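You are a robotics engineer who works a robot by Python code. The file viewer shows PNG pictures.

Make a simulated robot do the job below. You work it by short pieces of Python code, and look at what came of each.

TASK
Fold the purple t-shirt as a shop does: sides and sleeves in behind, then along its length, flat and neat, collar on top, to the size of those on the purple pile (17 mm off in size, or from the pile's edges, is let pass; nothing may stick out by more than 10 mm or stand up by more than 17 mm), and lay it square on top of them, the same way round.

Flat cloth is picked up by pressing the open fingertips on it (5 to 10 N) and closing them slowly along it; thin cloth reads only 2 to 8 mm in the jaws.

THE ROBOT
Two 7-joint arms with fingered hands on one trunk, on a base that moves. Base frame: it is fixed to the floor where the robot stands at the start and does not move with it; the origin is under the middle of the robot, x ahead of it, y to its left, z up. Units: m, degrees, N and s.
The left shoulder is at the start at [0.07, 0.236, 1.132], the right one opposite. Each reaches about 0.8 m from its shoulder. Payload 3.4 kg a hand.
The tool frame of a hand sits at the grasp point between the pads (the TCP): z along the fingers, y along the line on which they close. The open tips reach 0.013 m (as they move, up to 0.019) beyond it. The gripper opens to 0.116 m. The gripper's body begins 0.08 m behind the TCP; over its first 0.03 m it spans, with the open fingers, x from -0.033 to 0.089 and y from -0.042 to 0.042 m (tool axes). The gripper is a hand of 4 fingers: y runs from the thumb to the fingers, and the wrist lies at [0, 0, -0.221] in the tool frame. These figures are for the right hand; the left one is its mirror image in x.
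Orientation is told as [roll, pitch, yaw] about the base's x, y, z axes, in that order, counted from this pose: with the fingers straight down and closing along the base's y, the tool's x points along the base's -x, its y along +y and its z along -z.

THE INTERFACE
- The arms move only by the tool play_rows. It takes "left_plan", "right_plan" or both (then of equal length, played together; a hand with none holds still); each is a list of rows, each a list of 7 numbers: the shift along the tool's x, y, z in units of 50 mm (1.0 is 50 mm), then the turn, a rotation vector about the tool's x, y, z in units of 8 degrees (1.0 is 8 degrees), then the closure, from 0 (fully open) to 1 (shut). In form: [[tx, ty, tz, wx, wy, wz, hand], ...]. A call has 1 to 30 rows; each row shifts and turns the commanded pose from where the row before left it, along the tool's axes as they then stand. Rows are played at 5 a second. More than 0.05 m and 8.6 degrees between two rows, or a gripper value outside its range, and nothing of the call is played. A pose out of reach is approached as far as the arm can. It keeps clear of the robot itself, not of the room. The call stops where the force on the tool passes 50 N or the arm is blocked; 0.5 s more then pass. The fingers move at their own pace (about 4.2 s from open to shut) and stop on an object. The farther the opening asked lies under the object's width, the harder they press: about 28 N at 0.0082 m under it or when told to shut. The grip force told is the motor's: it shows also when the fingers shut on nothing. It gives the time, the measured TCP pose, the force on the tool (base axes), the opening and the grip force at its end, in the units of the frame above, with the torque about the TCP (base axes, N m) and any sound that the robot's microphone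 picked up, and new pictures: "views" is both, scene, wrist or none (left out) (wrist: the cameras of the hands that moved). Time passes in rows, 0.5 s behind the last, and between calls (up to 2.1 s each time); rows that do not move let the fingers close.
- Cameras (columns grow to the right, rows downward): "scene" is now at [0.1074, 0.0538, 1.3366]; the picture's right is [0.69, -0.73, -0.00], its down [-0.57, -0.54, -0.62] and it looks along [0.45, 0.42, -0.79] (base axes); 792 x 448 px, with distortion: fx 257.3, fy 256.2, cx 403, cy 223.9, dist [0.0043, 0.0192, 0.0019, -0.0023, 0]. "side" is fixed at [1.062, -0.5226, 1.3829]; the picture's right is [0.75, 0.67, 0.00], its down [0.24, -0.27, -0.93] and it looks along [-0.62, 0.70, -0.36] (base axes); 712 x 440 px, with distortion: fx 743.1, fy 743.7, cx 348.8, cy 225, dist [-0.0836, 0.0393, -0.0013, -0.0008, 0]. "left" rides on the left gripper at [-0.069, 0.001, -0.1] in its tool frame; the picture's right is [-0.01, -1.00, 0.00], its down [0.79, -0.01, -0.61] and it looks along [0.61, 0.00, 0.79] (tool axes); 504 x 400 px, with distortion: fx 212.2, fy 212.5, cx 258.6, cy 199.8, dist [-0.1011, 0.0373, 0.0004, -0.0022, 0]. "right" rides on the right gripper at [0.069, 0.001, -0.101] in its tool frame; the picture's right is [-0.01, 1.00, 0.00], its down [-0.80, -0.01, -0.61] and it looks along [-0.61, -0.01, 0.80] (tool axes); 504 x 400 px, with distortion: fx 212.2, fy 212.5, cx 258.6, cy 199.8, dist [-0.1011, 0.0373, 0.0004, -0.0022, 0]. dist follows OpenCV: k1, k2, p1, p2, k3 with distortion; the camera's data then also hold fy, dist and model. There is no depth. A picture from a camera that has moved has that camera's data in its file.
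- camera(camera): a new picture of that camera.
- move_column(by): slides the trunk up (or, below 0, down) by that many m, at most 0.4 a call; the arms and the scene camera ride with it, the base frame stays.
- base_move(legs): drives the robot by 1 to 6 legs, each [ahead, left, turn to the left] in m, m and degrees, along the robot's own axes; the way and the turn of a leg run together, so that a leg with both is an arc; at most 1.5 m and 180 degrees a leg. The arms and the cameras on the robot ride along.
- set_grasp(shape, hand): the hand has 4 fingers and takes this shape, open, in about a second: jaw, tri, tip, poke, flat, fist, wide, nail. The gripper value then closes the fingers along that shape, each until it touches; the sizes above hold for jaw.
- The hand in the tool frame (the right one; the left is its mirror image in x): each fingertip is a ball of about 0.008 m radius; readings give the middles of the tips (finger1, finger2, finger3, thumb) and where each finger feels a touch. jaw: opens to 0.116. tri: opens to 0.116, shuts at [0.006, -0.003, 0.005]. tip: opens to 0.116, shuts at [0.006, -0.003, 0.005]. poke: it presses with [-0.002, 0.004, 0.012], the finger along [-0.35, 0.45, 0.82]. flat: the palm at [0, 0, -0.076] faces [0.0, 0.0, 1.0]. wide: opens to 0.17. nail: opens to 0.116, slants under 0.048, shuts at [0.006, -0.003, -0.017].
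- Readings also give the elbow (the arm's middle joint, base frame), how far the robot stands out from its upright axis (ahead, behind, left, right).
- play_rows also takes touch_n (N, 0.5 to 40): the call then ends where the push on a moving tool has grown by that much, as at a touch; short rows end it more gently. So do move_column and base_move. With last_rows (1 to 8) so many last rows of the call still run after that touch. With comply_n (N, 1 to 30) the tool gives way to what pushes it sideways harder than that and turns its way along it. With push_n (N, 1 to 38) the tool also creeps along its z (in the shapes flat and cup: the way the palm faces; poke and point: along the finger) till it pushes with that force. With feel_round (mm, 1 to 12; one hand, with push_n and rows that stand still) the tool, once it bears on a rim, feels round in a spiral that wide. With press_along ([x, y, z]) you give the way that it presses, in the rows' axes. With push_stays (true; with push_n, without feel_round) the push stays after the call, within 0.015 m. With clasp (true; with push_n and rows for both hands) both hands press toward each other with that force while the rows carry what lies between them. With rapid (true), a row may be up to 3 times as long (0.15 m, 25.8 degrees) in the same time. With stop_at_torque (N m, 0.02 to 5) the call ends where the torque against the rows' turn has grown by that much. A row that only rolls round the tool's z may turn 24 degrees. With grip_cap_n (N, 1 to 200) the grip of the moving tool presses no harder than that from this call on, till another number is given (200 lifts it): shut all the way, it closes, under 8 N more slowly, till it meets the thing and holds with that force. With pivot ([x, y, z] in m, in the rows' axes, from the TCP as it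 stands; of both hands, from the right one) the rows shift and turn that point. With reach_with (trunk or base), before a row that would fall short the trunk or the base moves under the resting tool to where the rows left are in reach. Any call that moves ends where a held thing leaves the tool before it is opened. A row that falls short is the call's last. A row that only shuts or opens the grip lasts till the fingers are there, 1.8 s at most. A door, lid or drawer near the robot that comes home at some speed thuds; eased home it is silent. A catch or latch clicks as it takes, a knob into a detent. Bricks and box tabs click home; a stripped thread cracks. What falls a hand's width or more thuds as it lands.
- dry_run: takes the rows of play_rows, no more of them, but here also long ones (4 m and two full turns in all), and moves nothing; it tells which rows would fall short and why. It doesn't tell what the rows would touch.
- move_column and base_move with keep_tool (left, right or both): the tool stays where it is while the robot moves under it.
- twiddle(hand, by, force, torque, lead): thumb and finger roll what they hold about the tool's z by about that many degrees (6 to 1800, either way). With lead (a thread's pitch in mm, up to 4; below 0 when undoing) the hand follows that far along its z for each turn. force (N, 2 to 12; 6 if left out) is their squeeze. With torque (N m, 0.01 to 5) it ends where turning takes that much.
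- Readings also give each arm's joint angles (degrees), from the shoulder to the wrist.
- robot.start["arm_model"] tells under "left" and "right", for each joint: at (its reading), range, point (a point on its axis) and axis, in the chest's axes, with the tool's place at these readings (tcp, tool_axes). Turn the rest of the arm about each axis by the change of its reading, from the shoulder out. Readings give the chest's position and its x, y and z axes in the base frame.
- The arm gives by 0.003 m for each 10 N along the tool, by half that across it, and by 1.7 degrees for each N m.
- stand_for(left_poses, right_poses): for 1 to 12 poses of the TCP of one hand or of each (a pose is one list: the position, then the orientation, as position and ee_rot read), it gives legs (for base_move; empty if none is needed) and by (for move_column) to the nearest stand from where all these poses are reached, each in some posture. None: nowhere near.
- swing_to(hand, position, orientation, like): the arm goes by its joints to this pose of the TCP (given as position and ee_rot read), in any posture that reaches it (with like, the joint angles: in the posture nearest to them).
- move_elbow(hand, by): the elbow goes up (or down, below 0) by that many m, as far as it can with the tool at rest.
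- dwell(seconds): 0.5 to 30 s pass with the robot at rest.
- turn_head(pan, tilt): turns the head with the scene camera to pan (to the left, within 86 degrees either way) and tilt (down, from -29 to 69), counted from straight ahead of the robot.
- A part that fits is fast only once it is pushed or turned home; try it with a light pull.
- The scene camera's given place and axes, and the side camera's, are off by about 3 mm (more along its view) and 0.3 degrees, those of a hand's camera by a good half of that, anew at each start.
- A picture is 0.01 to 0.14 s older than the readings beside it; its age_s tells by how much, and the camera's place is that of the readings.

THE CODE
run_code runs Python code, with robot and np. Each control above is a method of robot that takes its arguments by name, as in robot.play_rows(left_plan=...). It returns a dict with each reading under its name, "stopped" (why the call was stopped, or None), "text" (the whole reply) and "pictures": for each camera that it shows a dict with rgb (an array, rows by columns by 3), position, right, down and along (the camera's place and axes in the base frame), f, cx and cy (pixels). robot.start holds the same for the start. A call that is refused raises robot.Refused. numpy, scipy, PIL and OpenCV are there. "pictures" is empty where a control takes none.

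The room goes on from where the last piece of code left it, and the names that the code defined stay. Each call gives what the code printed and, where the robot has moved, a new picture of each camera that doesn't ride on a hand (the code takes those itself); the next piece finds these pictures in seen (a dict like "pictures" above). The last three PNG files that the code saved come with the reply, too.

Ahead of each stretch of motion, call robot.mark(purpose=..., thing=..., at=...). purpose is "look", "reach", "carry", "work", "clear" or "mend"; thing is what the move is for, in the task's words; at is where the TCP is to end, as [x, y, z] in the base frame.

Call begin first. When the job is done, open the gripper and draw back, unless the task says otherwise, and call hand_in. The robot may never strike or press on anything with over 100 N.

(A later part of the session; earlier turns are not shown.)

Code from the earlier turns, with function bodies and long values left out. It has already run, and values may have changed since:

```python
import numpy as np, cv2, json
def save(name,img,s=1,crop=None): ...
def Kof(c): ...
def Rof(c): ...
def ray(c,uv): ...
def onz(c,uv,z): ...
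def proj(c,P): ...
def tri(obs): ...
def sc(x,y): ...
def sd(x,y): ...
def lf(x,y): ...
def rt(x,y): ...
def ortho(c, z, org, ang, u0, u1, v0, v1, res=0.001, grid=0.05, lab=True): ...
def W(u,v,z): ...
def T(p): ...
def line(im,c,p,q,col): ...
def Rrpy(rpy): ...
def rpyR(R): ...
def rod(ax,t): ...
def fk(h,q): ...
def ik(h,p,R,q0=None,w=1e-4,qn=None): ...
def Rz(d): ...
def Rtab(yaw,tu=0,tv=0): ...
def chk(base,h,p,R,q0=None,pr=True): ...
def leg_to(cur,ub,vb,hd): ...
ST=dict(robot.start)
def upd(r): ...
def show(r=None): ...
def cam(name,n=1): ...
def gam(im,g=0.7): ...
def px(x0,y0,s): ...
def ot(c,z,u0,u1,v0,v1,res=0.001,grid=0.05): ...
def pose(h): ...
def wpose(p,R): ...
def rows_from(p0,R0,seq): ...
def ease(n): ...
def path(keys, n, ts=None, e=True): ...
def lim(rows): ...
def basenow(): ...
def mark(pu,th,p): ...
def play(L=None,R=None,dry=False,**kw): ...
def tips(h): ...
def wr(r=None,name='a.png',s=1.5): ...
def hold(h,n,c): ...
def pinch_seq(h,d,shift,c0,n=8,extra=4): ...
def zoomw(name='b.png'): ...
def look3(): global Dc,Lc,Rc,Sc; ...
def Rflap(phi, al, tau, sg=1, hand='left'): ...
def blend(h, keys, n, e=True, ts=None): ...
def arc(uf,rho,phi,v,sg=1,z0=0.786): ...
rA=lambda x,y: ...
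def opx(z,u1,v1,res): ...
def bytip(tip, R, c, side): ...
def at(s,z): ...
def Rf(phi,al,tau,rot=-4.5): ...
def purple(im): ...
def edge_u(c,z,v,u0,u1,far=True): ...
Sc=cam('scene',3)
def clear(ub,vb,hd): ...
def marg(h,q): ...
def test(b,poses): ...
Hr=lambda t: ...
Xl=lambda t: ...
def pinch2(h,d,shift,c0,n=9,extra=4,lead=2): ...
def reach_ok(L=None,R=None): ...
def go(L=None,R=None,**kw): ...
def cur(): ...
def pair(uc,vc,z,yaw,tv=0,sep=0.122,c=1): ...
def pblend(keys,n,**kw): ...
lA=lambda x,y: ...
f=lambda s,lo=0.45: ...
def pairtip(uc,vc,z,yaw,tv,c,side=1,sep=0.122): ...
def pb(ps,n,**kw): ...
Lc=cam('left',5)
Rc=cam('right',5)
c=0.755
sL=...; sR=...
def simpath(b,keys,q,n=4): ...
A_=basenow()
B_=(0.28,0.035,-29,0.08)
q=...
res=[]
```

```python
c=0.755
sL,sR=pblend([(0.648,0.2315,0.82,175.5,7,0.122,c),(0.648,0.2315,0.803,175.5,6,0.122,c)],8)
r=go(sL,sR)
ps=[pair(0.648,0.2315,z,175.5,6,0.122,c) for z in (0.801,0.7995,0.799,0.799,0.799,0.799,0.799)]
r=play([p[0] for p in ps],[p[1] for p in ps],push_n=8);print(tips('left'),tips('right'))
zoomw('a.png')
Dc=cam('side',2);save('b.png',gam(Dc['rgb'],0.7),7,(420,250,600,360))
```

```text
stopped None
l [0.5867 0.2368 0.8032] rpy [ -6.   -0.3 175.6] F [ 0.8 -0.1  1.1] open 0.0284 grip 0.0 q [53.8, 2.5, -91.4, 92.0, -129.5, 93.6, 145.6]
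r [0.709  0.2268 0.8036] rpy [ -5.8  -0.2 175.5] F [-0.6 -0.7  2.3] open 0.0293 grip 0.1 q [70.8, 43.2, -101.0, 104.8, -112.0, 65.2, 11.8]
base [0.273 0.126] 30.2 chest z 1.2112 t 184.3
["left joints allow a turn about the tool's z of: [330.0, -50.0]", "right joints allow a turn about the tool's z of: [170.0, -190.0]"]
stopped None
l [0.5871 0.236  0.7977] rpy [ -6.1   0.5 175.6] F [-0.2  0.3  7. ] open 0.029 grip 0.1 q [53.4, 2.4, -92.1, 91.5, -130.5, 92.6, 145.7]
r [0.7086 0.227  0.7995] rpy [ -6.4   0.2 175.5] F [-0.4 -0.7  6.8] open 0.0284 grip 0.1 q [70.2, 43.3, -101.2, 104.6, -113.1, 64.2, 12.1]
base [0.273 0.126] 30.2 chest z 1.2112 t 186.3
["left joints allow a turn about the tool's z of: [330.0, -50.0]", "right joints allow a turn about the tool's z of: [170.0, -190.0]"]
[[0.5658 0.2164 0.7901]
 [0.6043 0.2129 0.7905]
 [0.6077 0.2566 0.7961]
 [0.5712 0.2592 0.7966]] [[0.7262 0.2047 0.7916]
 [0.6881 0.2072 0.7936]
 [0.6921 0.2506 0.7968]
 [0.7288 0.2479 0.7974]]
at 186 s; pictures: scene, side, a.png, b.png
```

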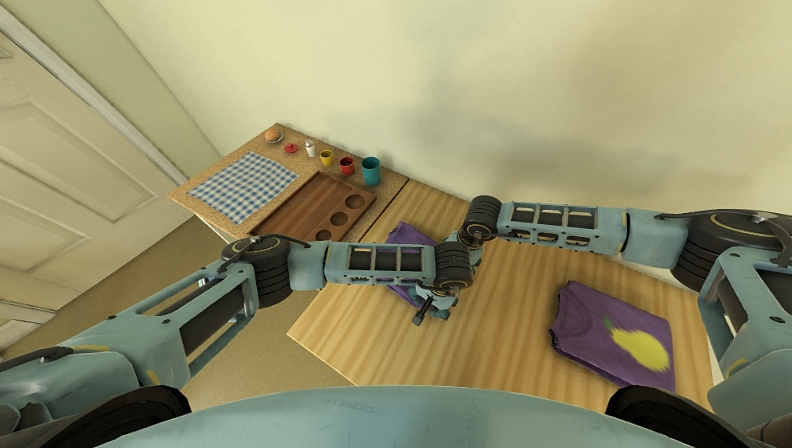

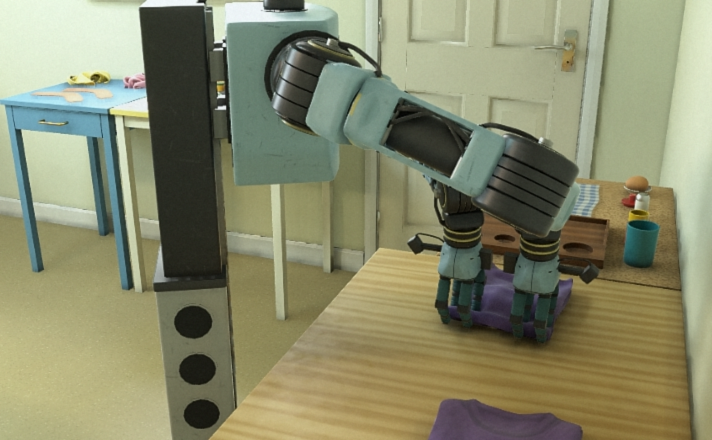

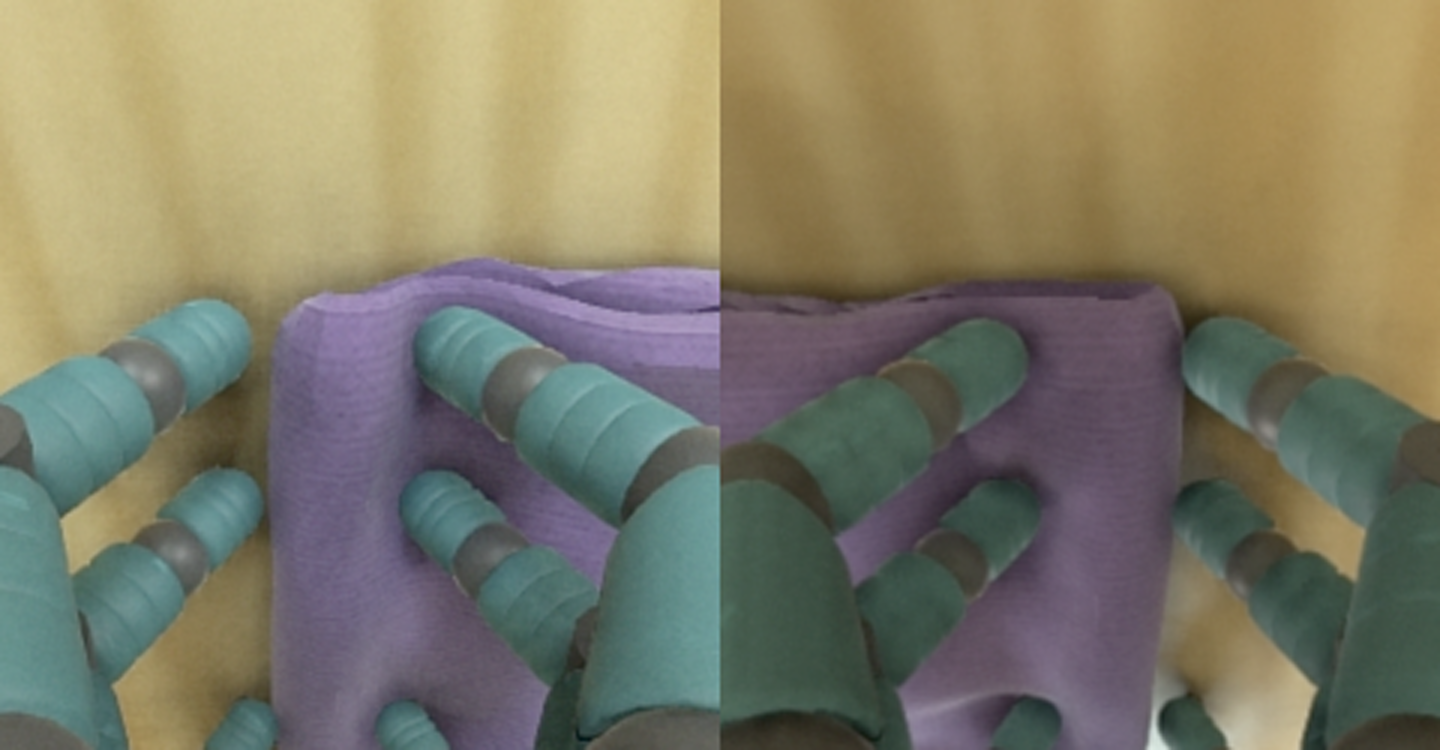

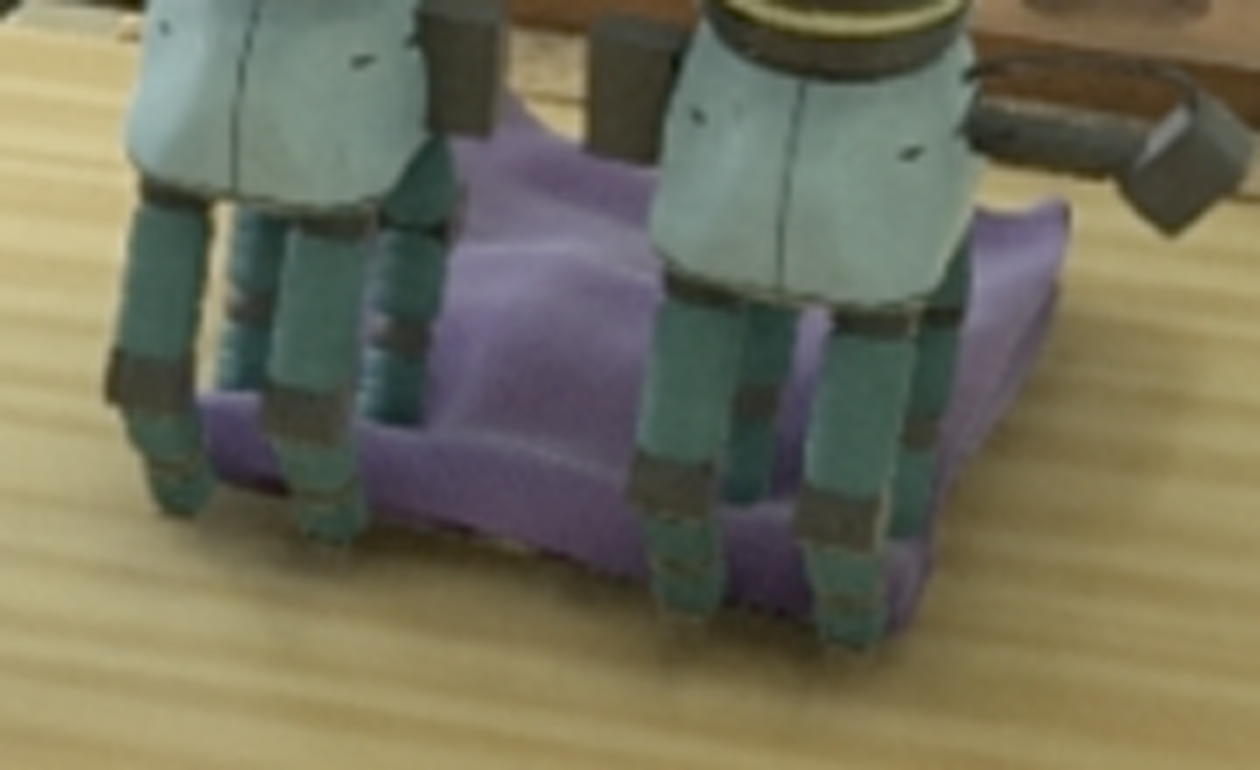

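```python
print(pose('left'),pose('right'))
print(cur())
look3()
```

```text
(array([0.58708408, 0.23603132, 0.7977    ]), array([[ 0.99701479, -0.07536006,  0.01680403],
       [-0.07671611, -0.99147853,  0.10528518],
       [ 0.00872654, -0.10626003, -0.99430008]])) (array([0.70857761, 0.22700788, 0.7995    ]), array([[ 0.99691126, -0.07758223,  0.01220396],
       [-0.07845862, -0.99073499,  0.11085314],
       [ 0.00349065, -0.11146825, -0.99376186]]))
(0.2112, 0.2163, np.float64(51.007309410665904))
at 186 s; pictures: a.png, b.png
```

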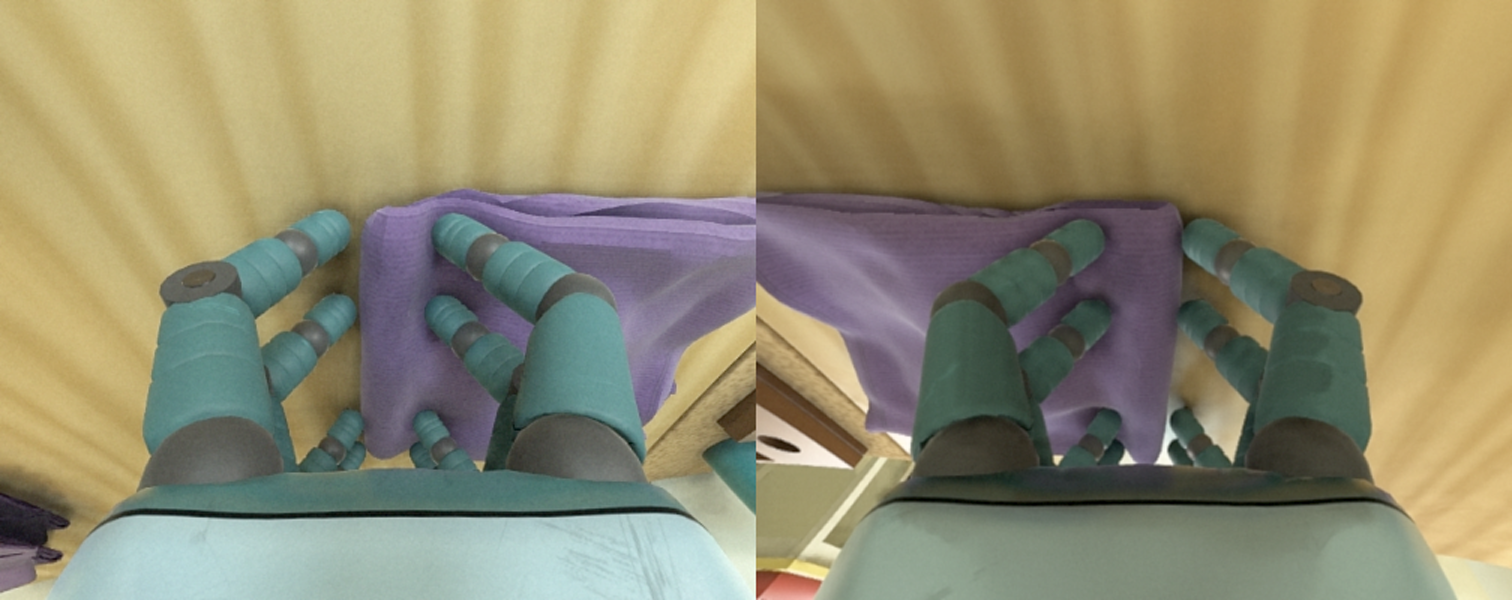

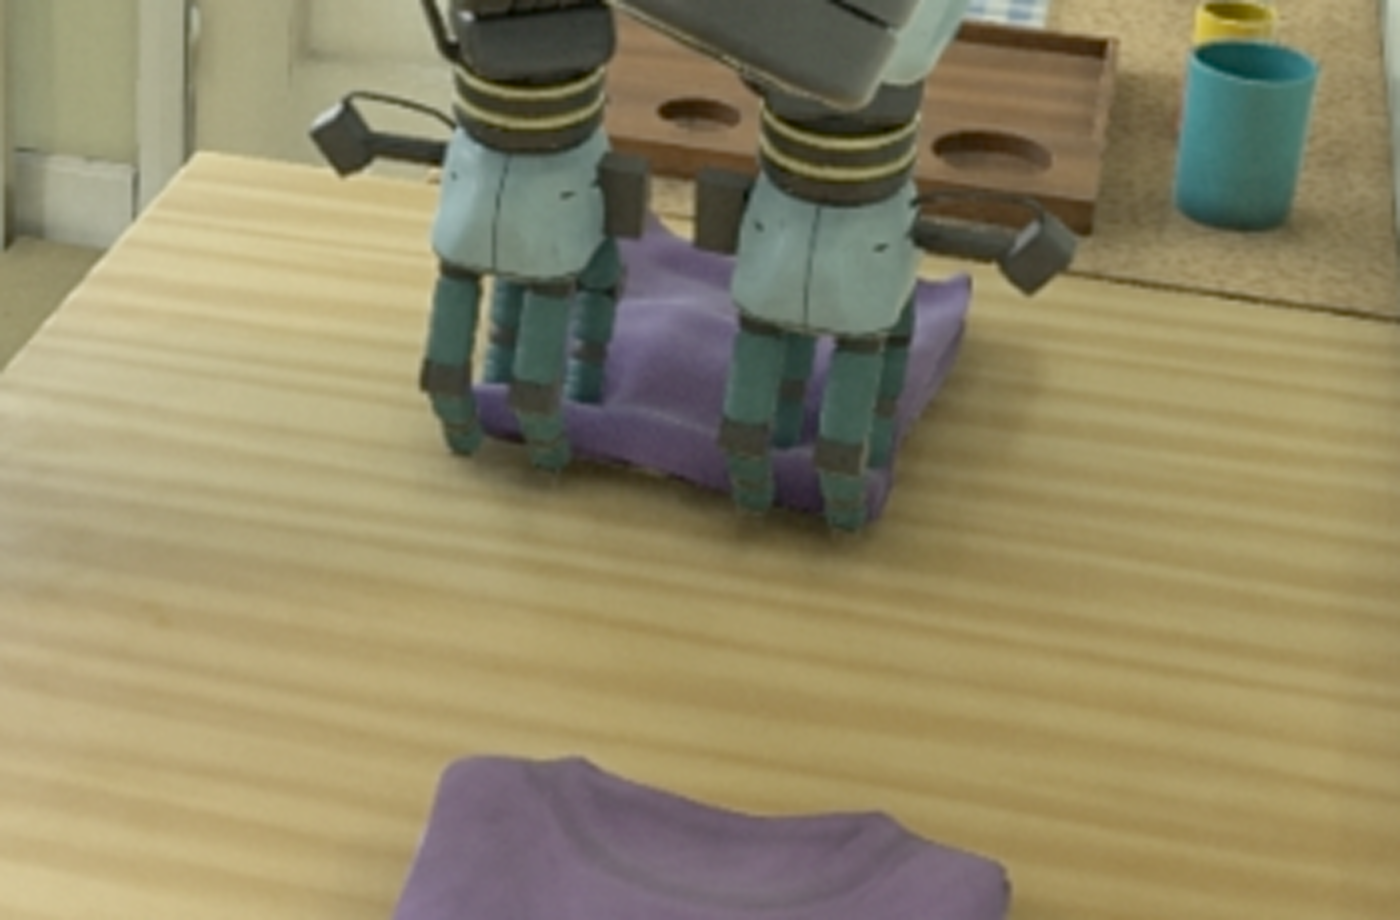

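```python
mark('reach','purple t-shirt, at its fold',(0.649,0.241,0.798))
r=play(pinch2('left',(0.078,0.997),0.010,0.755,lead=1),pinch2('right',(0.078,0.997),0.010,0.755,lead=1),push_n=8)
print(tips('left'),tips('right'))
zoomw('a.png')
Dc=cam('side',2);save('b.png',gam(Dc['rgb']),4,(330,210,680,440))
```

```text
stopped None
l [0.5882 0.2445 0.7972] rpy [ -5.8   0.6 175.6] F [-0.4 -2.5  8. ] open 0.0168 grip 27.6 q [53.7, 4.0, -91.7, 92.2, -130.3, 91.9, 144.8]
r [0.7087 0.2364 0.7989] rpy [ -6.2   0.2 175.5] F [-0.5 -3.6  8. ] open 0.0154 grip 27.8 q [70.1, 41.0, -100.9, 102.6, -112.5, 64.7, 12.1]
base [0.273 0.126] 30.2 chest z 1.2113 t 189.3
["left joints allow a turn about the tool's z of: [330.0, -50.0]", "right joints allow a turn about the tool's z of: [200.0, -190.0]"]
[[0.5694 0.2385 0.7955]
 [0.6067 0.2339 0.7957]
 [0.6072 0.253  0.7964]
 [0.5705 0.2572 0.7957]] [[0.7274 0.228  0.7974]
 [0.6898 0.228  0.7959]
 [0.6907 0.2464 0.7986]
 [0.7287 0.2455 0.798 ]]
at 189 s; pictures: scene, side, a.png, b.png
```

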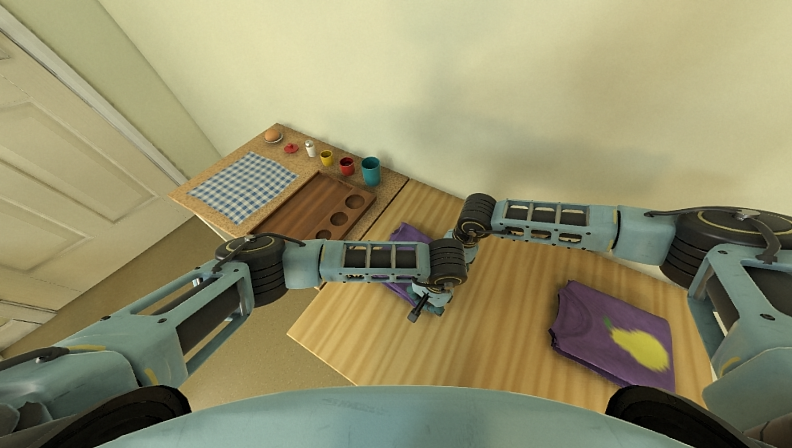

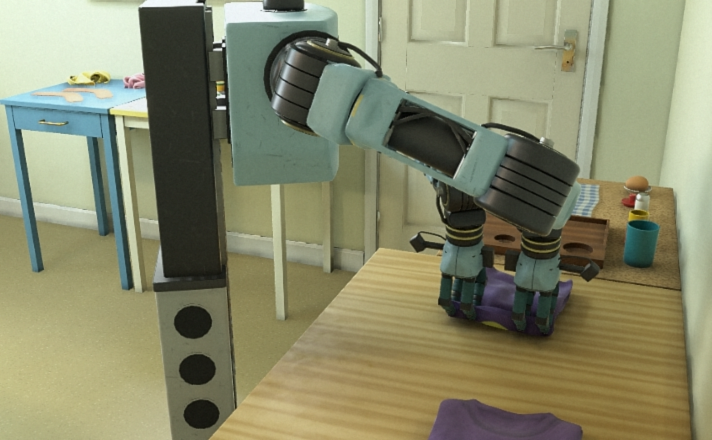

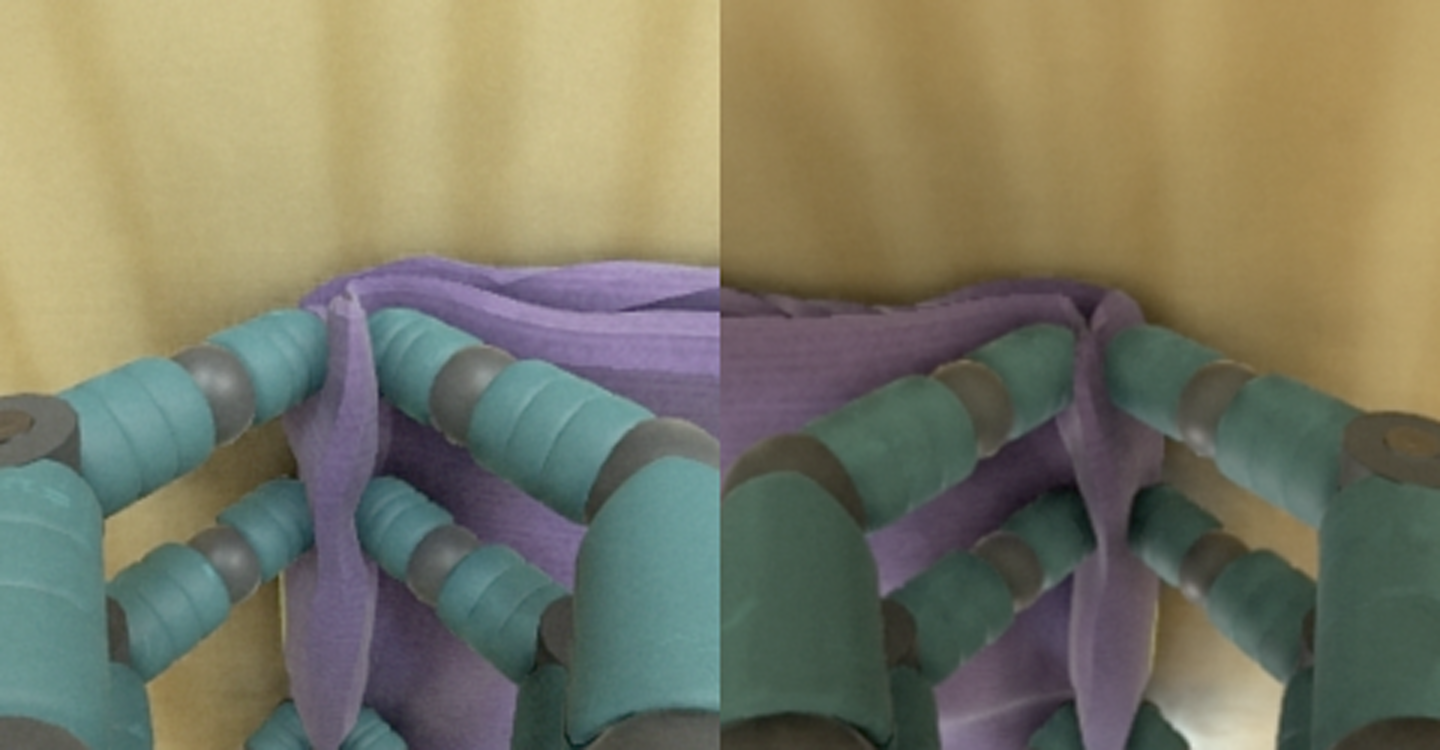

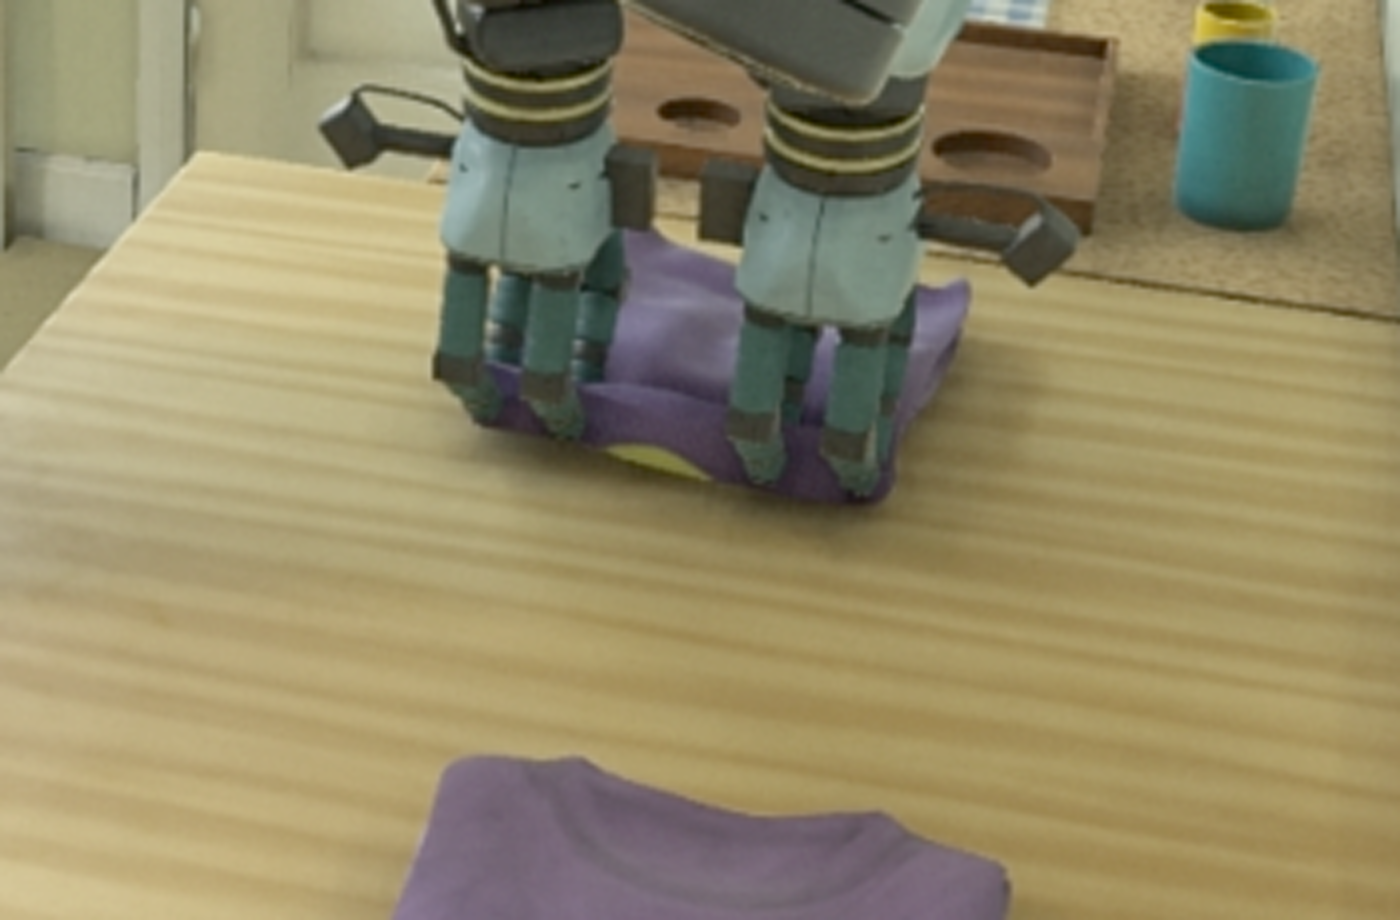

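```python
print([k for k in ST.keys()])
def qnow(): return {h:np.array(ST[[k for k in ST if k.startswith(h) and 'joint' in k and 'allow' not in k][0]],float) for h in('left','right')}
print(qnow())
b=(0.273,0.126,30.2,0.08)
keys=[(0.6485,0.2405,0.798,175.5,6,0.121),(0.650,0.255,0.86,175.5,4,0.121),(0.652,0.30,0.95,175.5,0,0.121),(0.645,0.33,1.02,170,0,0.121),(0.635,0.345,1.05,145,0,0.121),(0.63,0.345,1.055,120,0,0.121)]
q=simpath(b,keys,qnow())
```

```text
['stopped', 'text', 'time_s', 'left_position', 'left_ee_rot', 'left_contact_force', 'left_ft_torque', 'left_opening', 'left_gripper_force', 'left_shape', 'left_fingertips', 'left_joint angles', 'left_elbow', 'right_position', 'right_ee_rot', 'right_contact_force', 'right_ft_torque', 'right_opening', 'right_gripper_force', 'right_shape', 'right_fingertips', 'right_joint angles', 'right_elbow', 'trunk travel left (down, up)', 'robot x, y, heading', 'stands out', 'chest position', 'chest axes', 'head pan, tilt', 'pictures', 'arm_model', "left joints allow a turn about the tool's z of", "right joints allow a turn about the tool's z of", 'left_mean force', 'right_mean force', 'stopped in row 6 (right hand)', 'left_touch', 'right_touch', 'left hand out of reach, approached as far as the arm can']
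{'left': array([  53.7,    4. ,  -91.7,   92.2, -130.3,   91.9,  144.8]), 'right': array([  70.1,   41. , -100.9,  102.6, -112.5,   64.7,   12.1])}
([0.648, 0.24, 0.798, 175.5, 6.0, 0.121], [(0, 25), (0, 41)])
([0.649, 0.248, 0.829, 175.5, 5.0, 0.121], [(0, 24), (0, 38)])
([0.65, 0.255, 0.86, 175.5, 4.0, 0.121], [(0, 23), (0, 35)])
([0.651, 0.277, 0.905, 175.5, 2.0, 0.121], [(0, 24), (0, 32)])
([0.652, 0.3, 0.95, 175.5, 0.0, 0.121], [(0, 27), (0, 30)])
([0.649, 0.315, 0.985, 172.75, 0.0, 0.121], [(0, 32), (0, 29)])
([0.645, 0.33, 1.02, 170.0, 0.0, 0.121], [(0, 31), (0, 28)])
([0.64, 0.338, 1.035, 157.5, 0.0, 0.121], [(0, 30), (0, 28)])
([0.635, 0.345, 1.05, 145.0, 0.0, 0.121], [(0, 28), (0, 28)])
([0.632, 0.345, 1.053, 128.333, 0.0, 0.121], [(0, 28), (0, 28)])
([0.63, 0.345, 1.055, 120.0, 0.0, 0.121], [(0, 28), (0, 28)])
[108.  32. -98. 106. -75.  87.  73.] [108.  27. -98. 104. -75.  87.  75.]
at 189 s; pictures: none, as the robot has not moved
```

```python
ks=[(0.650,0.255,0.86,175.5,4,0.121),(0.652,0.298,0.95,175.5,1,0.121),(0.645,0.33,1.02,171,0,0.121),(0.636,0.343,1.048,148,0,0.121),(0.63,0.345,1.055,120,0,0.121)]
L,R=pblend(ks,30,ts=[0,0.17,0.40,0.60,0.8,1.0])
for h,s in(('left',L),('right',R)): print(lim(rows_from(*pose(h),s)))
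for h,p in zip(('left','right'),pair(*ks[-1])): chk(b,h,p[0],p[1],q[h])
for h,p in zip(('left','right'),pair(0.63,0.345,1.055,120,0,0.121)):
    pass
mark('carry','purple t-shirt',(0.63,0.345,1.055))
r=go(L,R)
look3()
```

```text
(np.float64(0.36), np.float64(0.59))
(np.float64(0.36), np.float64(0.59))
l [0.6   0.397 1.055] q [108.  32. -98. 106. -75.  87.  73.] err 0mm 0.0 elbow [0.36 0.58 1.28] wrist [0.6  0.4  1.28]
r [0.66  0.293 1.055] q [108.  27. -98. 104. -75.  87.  75.] err 0mm 0.0 elbow [ 0.71 -0.01  1.29] wrist [0.66 0.29 1.28]
stopped None
l [0.6014 0.3991 1.0532] rpy [  0.5  -0.3 120.3] F [ 0.3 -0.4 -0.5] open 0.0159 grip 28.0 q [91.9, 30.2, -80.4, 105.8, -85.2, 100.1, 76.1]
r [0.6604 0.2937 1.0525] rpy [1.0e-01 3.0e-01 1.2e+02] F [-0.9  0.   0.9] open 0.0148 grip 28.3 q [95.3, 28.2, -84.2, 105.2, -83.4, 97.1, 78.0]
base [0.273 0.126] 30.2 chest z 1.2097 t 196.7
["left joints allow a turn about the tool's z of: [240.0, -100.0]", "right joints allow a turn about the tool's z of: [90.0, -250.0]"]
at 197 s; pictures: scene, side, a.png, b.png
```

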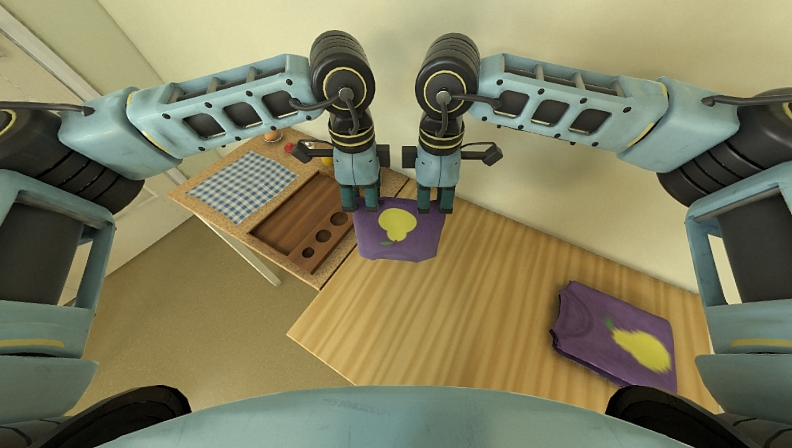

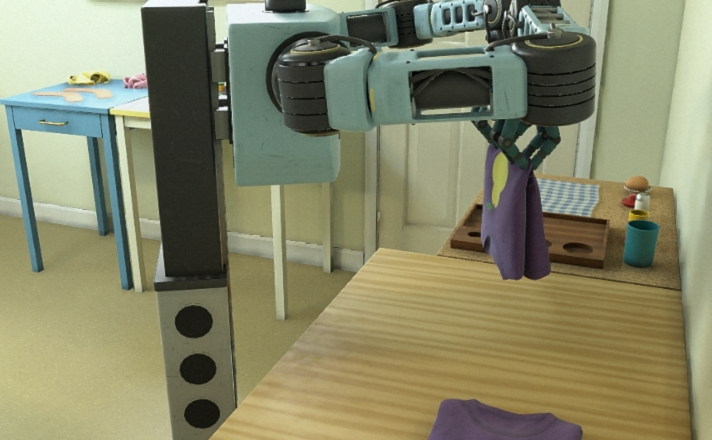

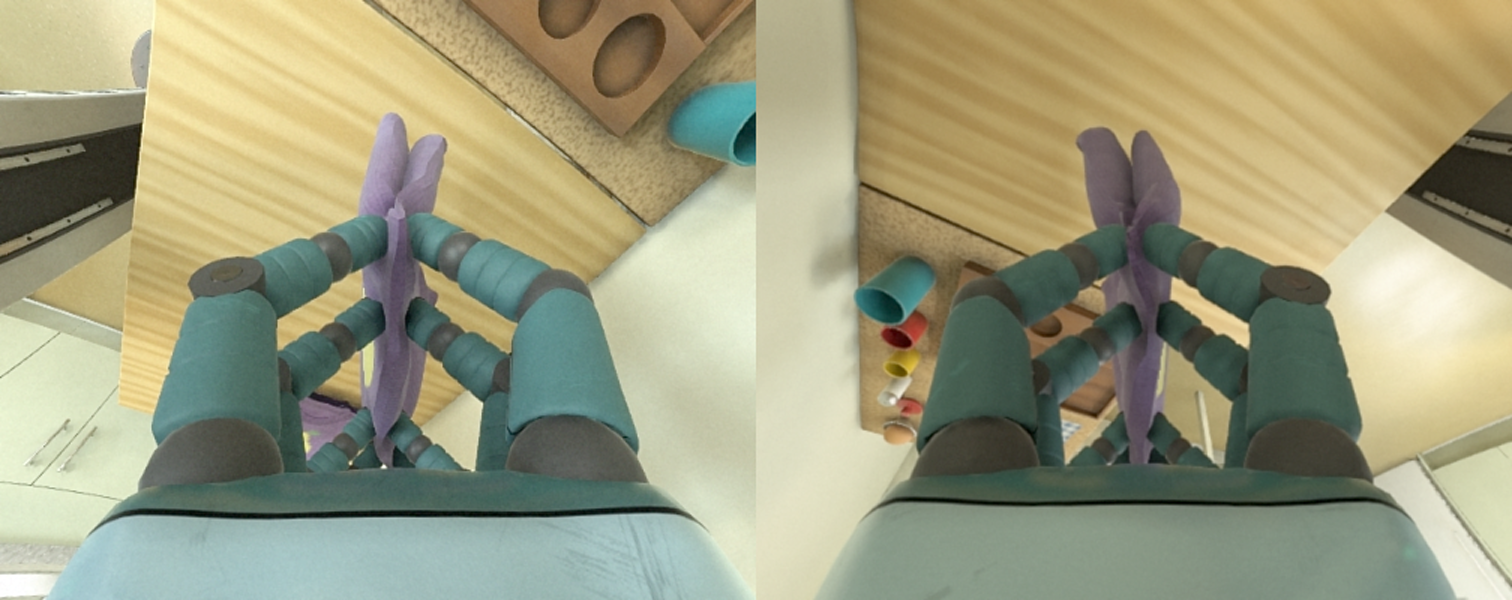

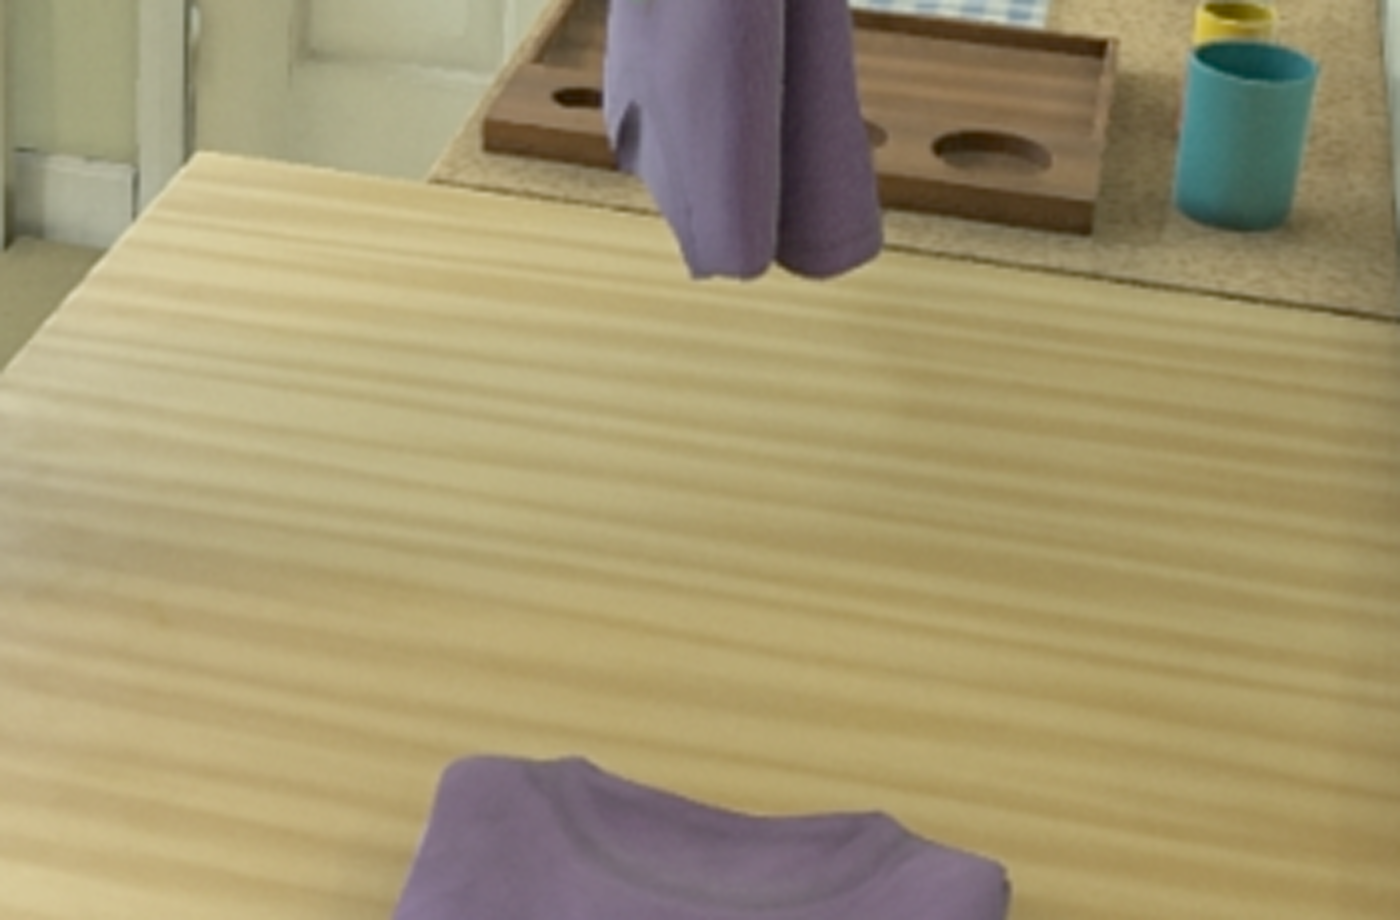

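```python
Sc=cam('scene',4);Dc=cam('side',4);Lc=cam('left',3);Rc=cam('right',3)
A=cv2.resize(gam(Sc['rgb'],0.7)[180:280,340:460],None,fx=7,fy=7,interpolation=cv2.INTER_CUBIC)
B=cv2.resize(gam(Dc['rgb'],0.7)[145:285,460:580],None,fx=5,fy=5,interpolation=cv2.INTER_CUBIC)
save('a.png',np.hstack([A,B]))
save('b.png',gam(np.hstack([Lc['rgb'][60:200,215:335],Rc['rgb'][60:200,190:310]]),0.7),6)
```

```text
at 197 s; pictures: a.png, b.png
```

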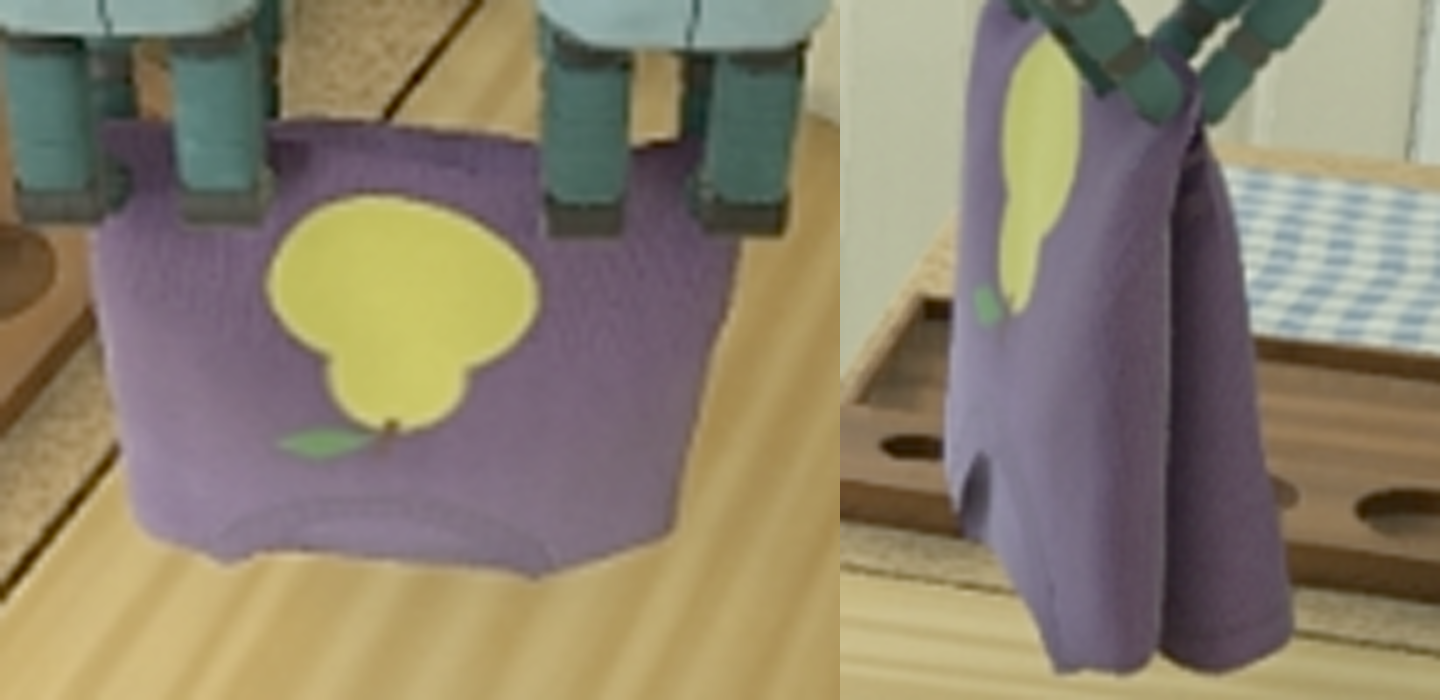

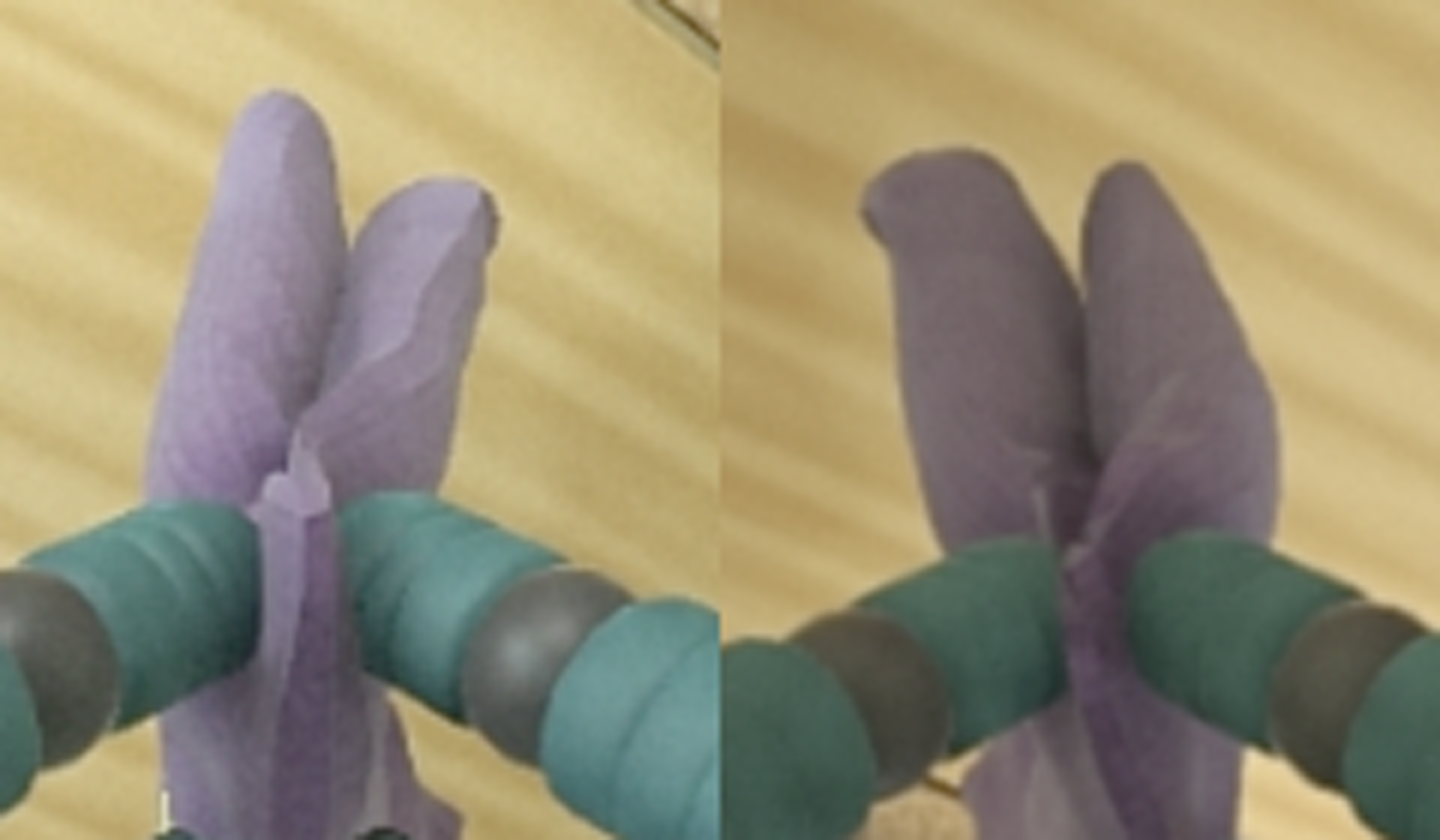

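```python
sA=lambda x,y:((x+.5)/7-.5+340,(y+.5)/7-.5+180)
dA=lambda x,y:((x-840+.5)/5-.5+460,(y+.5)/5-.5+145)
lB=lambda x,y:((x+.5)/6-.5+215,(y+.5)/6-.5+60)
rB=lambda x,y:((x-720+.5)/6-.5+190,(y+.5)/6-.5+60)
pl,Rl=pose('left');pr,Rr=pose('right');m=(pl+pr)/2;ex=(pr-pl);ex[2]=0;ex/=np.linalg.norm(ex);ey=np.cross([0,0,1],ex)
def loc(p): p=T(p)-m;return np.round([p@ex,p@ey,p[2]],4)   # x toward the right hand, y away from the robot
for nm,obs in dict(neckR=[(Sc,sA(538,577)),(Dc,dA(1058,672))],shR=[(Sc,sA(672,533)),(Dc,dA(1145,668))],shR2=[(Rc,rB(1128,162)),(Dc,dA(1145,668)),(Sc,sA(672,533))],
   hemR=[(Rc,rB(960,150)),(Dc,dA(1235,673))],neckL=[(Sc,sA(222,566)),(Dc,dA(975,540))],shL=[(Sc,sA(138,530)),(Lc,lB(280,92))],
   stem=[(Sc,sA(390,425)),(Dc,dA(1012,305))],pearTop=[(Sc,sA(385,197)),(Dc,dA(1045,35))]).items():
    p,e=tri(obs);print(nm,loc(p),e)
for nm,c,uv in(('hemL',Lc,lB(450,178)),('hemR',Rc,rB(960,150))):
    for dz in(-0.18,-0.19,-0.2): print(nm,loc(onz(c,uv,m[2]+dz)))
for nm,uv in(('topmid',sA(380,120)),('topL',sA(105,122)),('topR',sA(660,143))):
    o,d=ray(Sc,uv);o2=T(o);d2=T(o+d)-o2;t=((m-o2)@ey)/(d2@ey);print(nm,loc(o+d*t))
```

```text
neckR [ 0.0403 -0.0088 -0.2165] [1.2, 1.2]
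shR [ 0.0861  0.0014 -0.1955] [1.4, 1.4]
shR2 [ 0.0856  0.0015 -0.1956] [0.7, 1.5, 1.5]
hemR [ 0.0862  0.036  -0.1991] [1.4, 1.4]
neckL [-0.0709 -0.0046 -0.2158] [0.8, 0.8]
shL [-0.0984 -0.0003 -0.1991] [0.5, 0.5]
stem [-0.0086 -0.0179 -0.0995] [1.1, 1.1]
pearTop [-0.0079 -0.0117 -0.0022] [3.3, 3.3]
hemL [-0.0854  0.0348 -0.18  ]
hemL [-0.0839  0.0361 -0.19  ]
hemL [-0.0824  0.0374 -0.2   ]
hemR [ 0.0894  0.035  -0.18  ]
hemR [ 0.088   0.0362 -0.19  ]
hemR [ 0.0866  0.0374 -0.2   ]
topmid [-0.0087  0.      0.019 ]
topL [-0.0771  0.      0.0167]
topR [0.0614 0.     0.0118]
at 197 s; pictures: none, as the robot has not moved
```

```python
import itertools,time
t0=time.time()
def P2(uc,vc,z,yaw,tv,tu=0,sep=0.121,c=1):
    # yaw about 0; tv>0: fingers point +v
    a,b_=pair(uc,vc,z,yaw,0,sep,c);R=Rz(yaw)@Rtab(0,tu,tv);return (a[0],R,c),(b_[0],R,c)
print(np.allclose(P2(0.7,0,1,3,0)[0][1],pair(0.7,0,1,3)[0][1]))
q0=qnow()
def worst(b,ks,q=None):
    q=dict(q or q0);w=1e9
    for k in ks:
        for h,p in zip(('left','right'),P2(*k)):
            q[h],e,ea=chk(b,h,p[0],p[1],q[h],pr=False)
            w=min(w,marg(h,q[h]) if e<0.002 else -e*1000)
    return round(float(w),1),q
res=[]
for hd in(-24,-30,-36,-42,-50):
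    for ub in(0.24,0.26,0.28,0.295):
        vs=[vb for vb in np.arange(-0.1,0.12,0.005) if clear(ub,vb,hd)[0]>=0.02]
        if not vs or clear(ub,vs[0],hd)[1]<0.015: continue
        vb=vs[0]
        out=[]
        for dz in(0.08,0.0):
            out.append([worst((ub,vb,hd,dz),[(0.7215,-0.12,0.93,2.6,0),(0.7215,v,0.835,2.6,tv)])[0] for v,tv in((-0.22,0),(-0.25,0),(-0.22,15),(-0.22,25))])
        print(hd,ub,round(vb,3),np.round(clear(ub,vb,hd),3),out)
print(time.time()-t0)
```

```text
True
-24 0.24 0.015 [0.021 0.084] [[-4.5, -14.9, -25.1, -39.3], [8.2, -7.3, -17.7, -31.9]]
-24 0.26 0.03 [0.024 0.064] [[-3.7, -14.4, -24.9, -39.5], [10.7, -6.8, -17.5, -32.3]]
-24 0.28 0.035 [0.021 0.044] [[-2.6, -10.6, -21.5, -36.7], [16.0, -3.2, -14.3, -29.6]]
-24 0.295 0.04 [0.022 0.029] [[7.3, -8.6, -19.8, -35.3], [16.5, -3.1, -12.8, -28.4]]
-30 0.24 0.005 [0.02  0.075] [[18.9, -3.4, -10.5, -24.8], [18.9, 18.9, -3.0, -17.1]]
-30 0.26 0.025 [0.024 0.055] [[21.8, -8.0, -12.0, -26.7], [25.1, 16.6, -4.5, -19.1]]
-30 0.28 0.035 [0.024 0.035] [[25.1, 0.5, -10.5, -25.5], [27.5, 20.0, -3.0, -17.9]]
-30 0.295 0.04 [0.023 0.02 ] [[25.5, 8.1, -8.6, -23.9], [27.7, 20.4, -7.8, -16.3]]
-36 0.24 -0.01 [0.021 0.066] [[7.1, 7.1, 7.1, -8.7], [7.4, 7.4, 7.4, -7.4]]
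-36 0.26 0.01 [0.021 0.046] [[14.1, 14.1, 12.1, -10.5], [14.2, 14.2, 14.2, -2.2]]
-36 0.28 0.025 [0.021 0.026] [[19.7, 19.7, 11.7, -11.0], [19.7, 19.7, 19.7, -2.8]]
-42 0.24 -0.03 [0.02  0.058] [[-10.9, -10.9, -10.9, -10.9], [-10.4, -10.4, -10.4, -10.4]]
-42 0.26 -0.005 [0.022 0.038] [[2.8, 2.8, 2.8, 2.8], [3.0, 3.0, 3.0, 3.0]]
-42 0.28 0.015 [0.023 0.018] [[9.8, 9.8, 9.8, 9.8], [9.9, 9.9, 9.9, 9.9]]
-50 0.24 -0.04 [0.023 0.048] [[-33.9, -33.9, -33.9, -33.9], [-33.6, -33.6, -33.6, -33.6]]
-50 0.26 -0.025 [0.022 0.028] [[-22.3, -22.3, -22.3, -22.3], [-22.1, -22.1, -22.1, -22.1]]
26.436696767807007
at 197 s; pictures: none, as the robot has not moved
```

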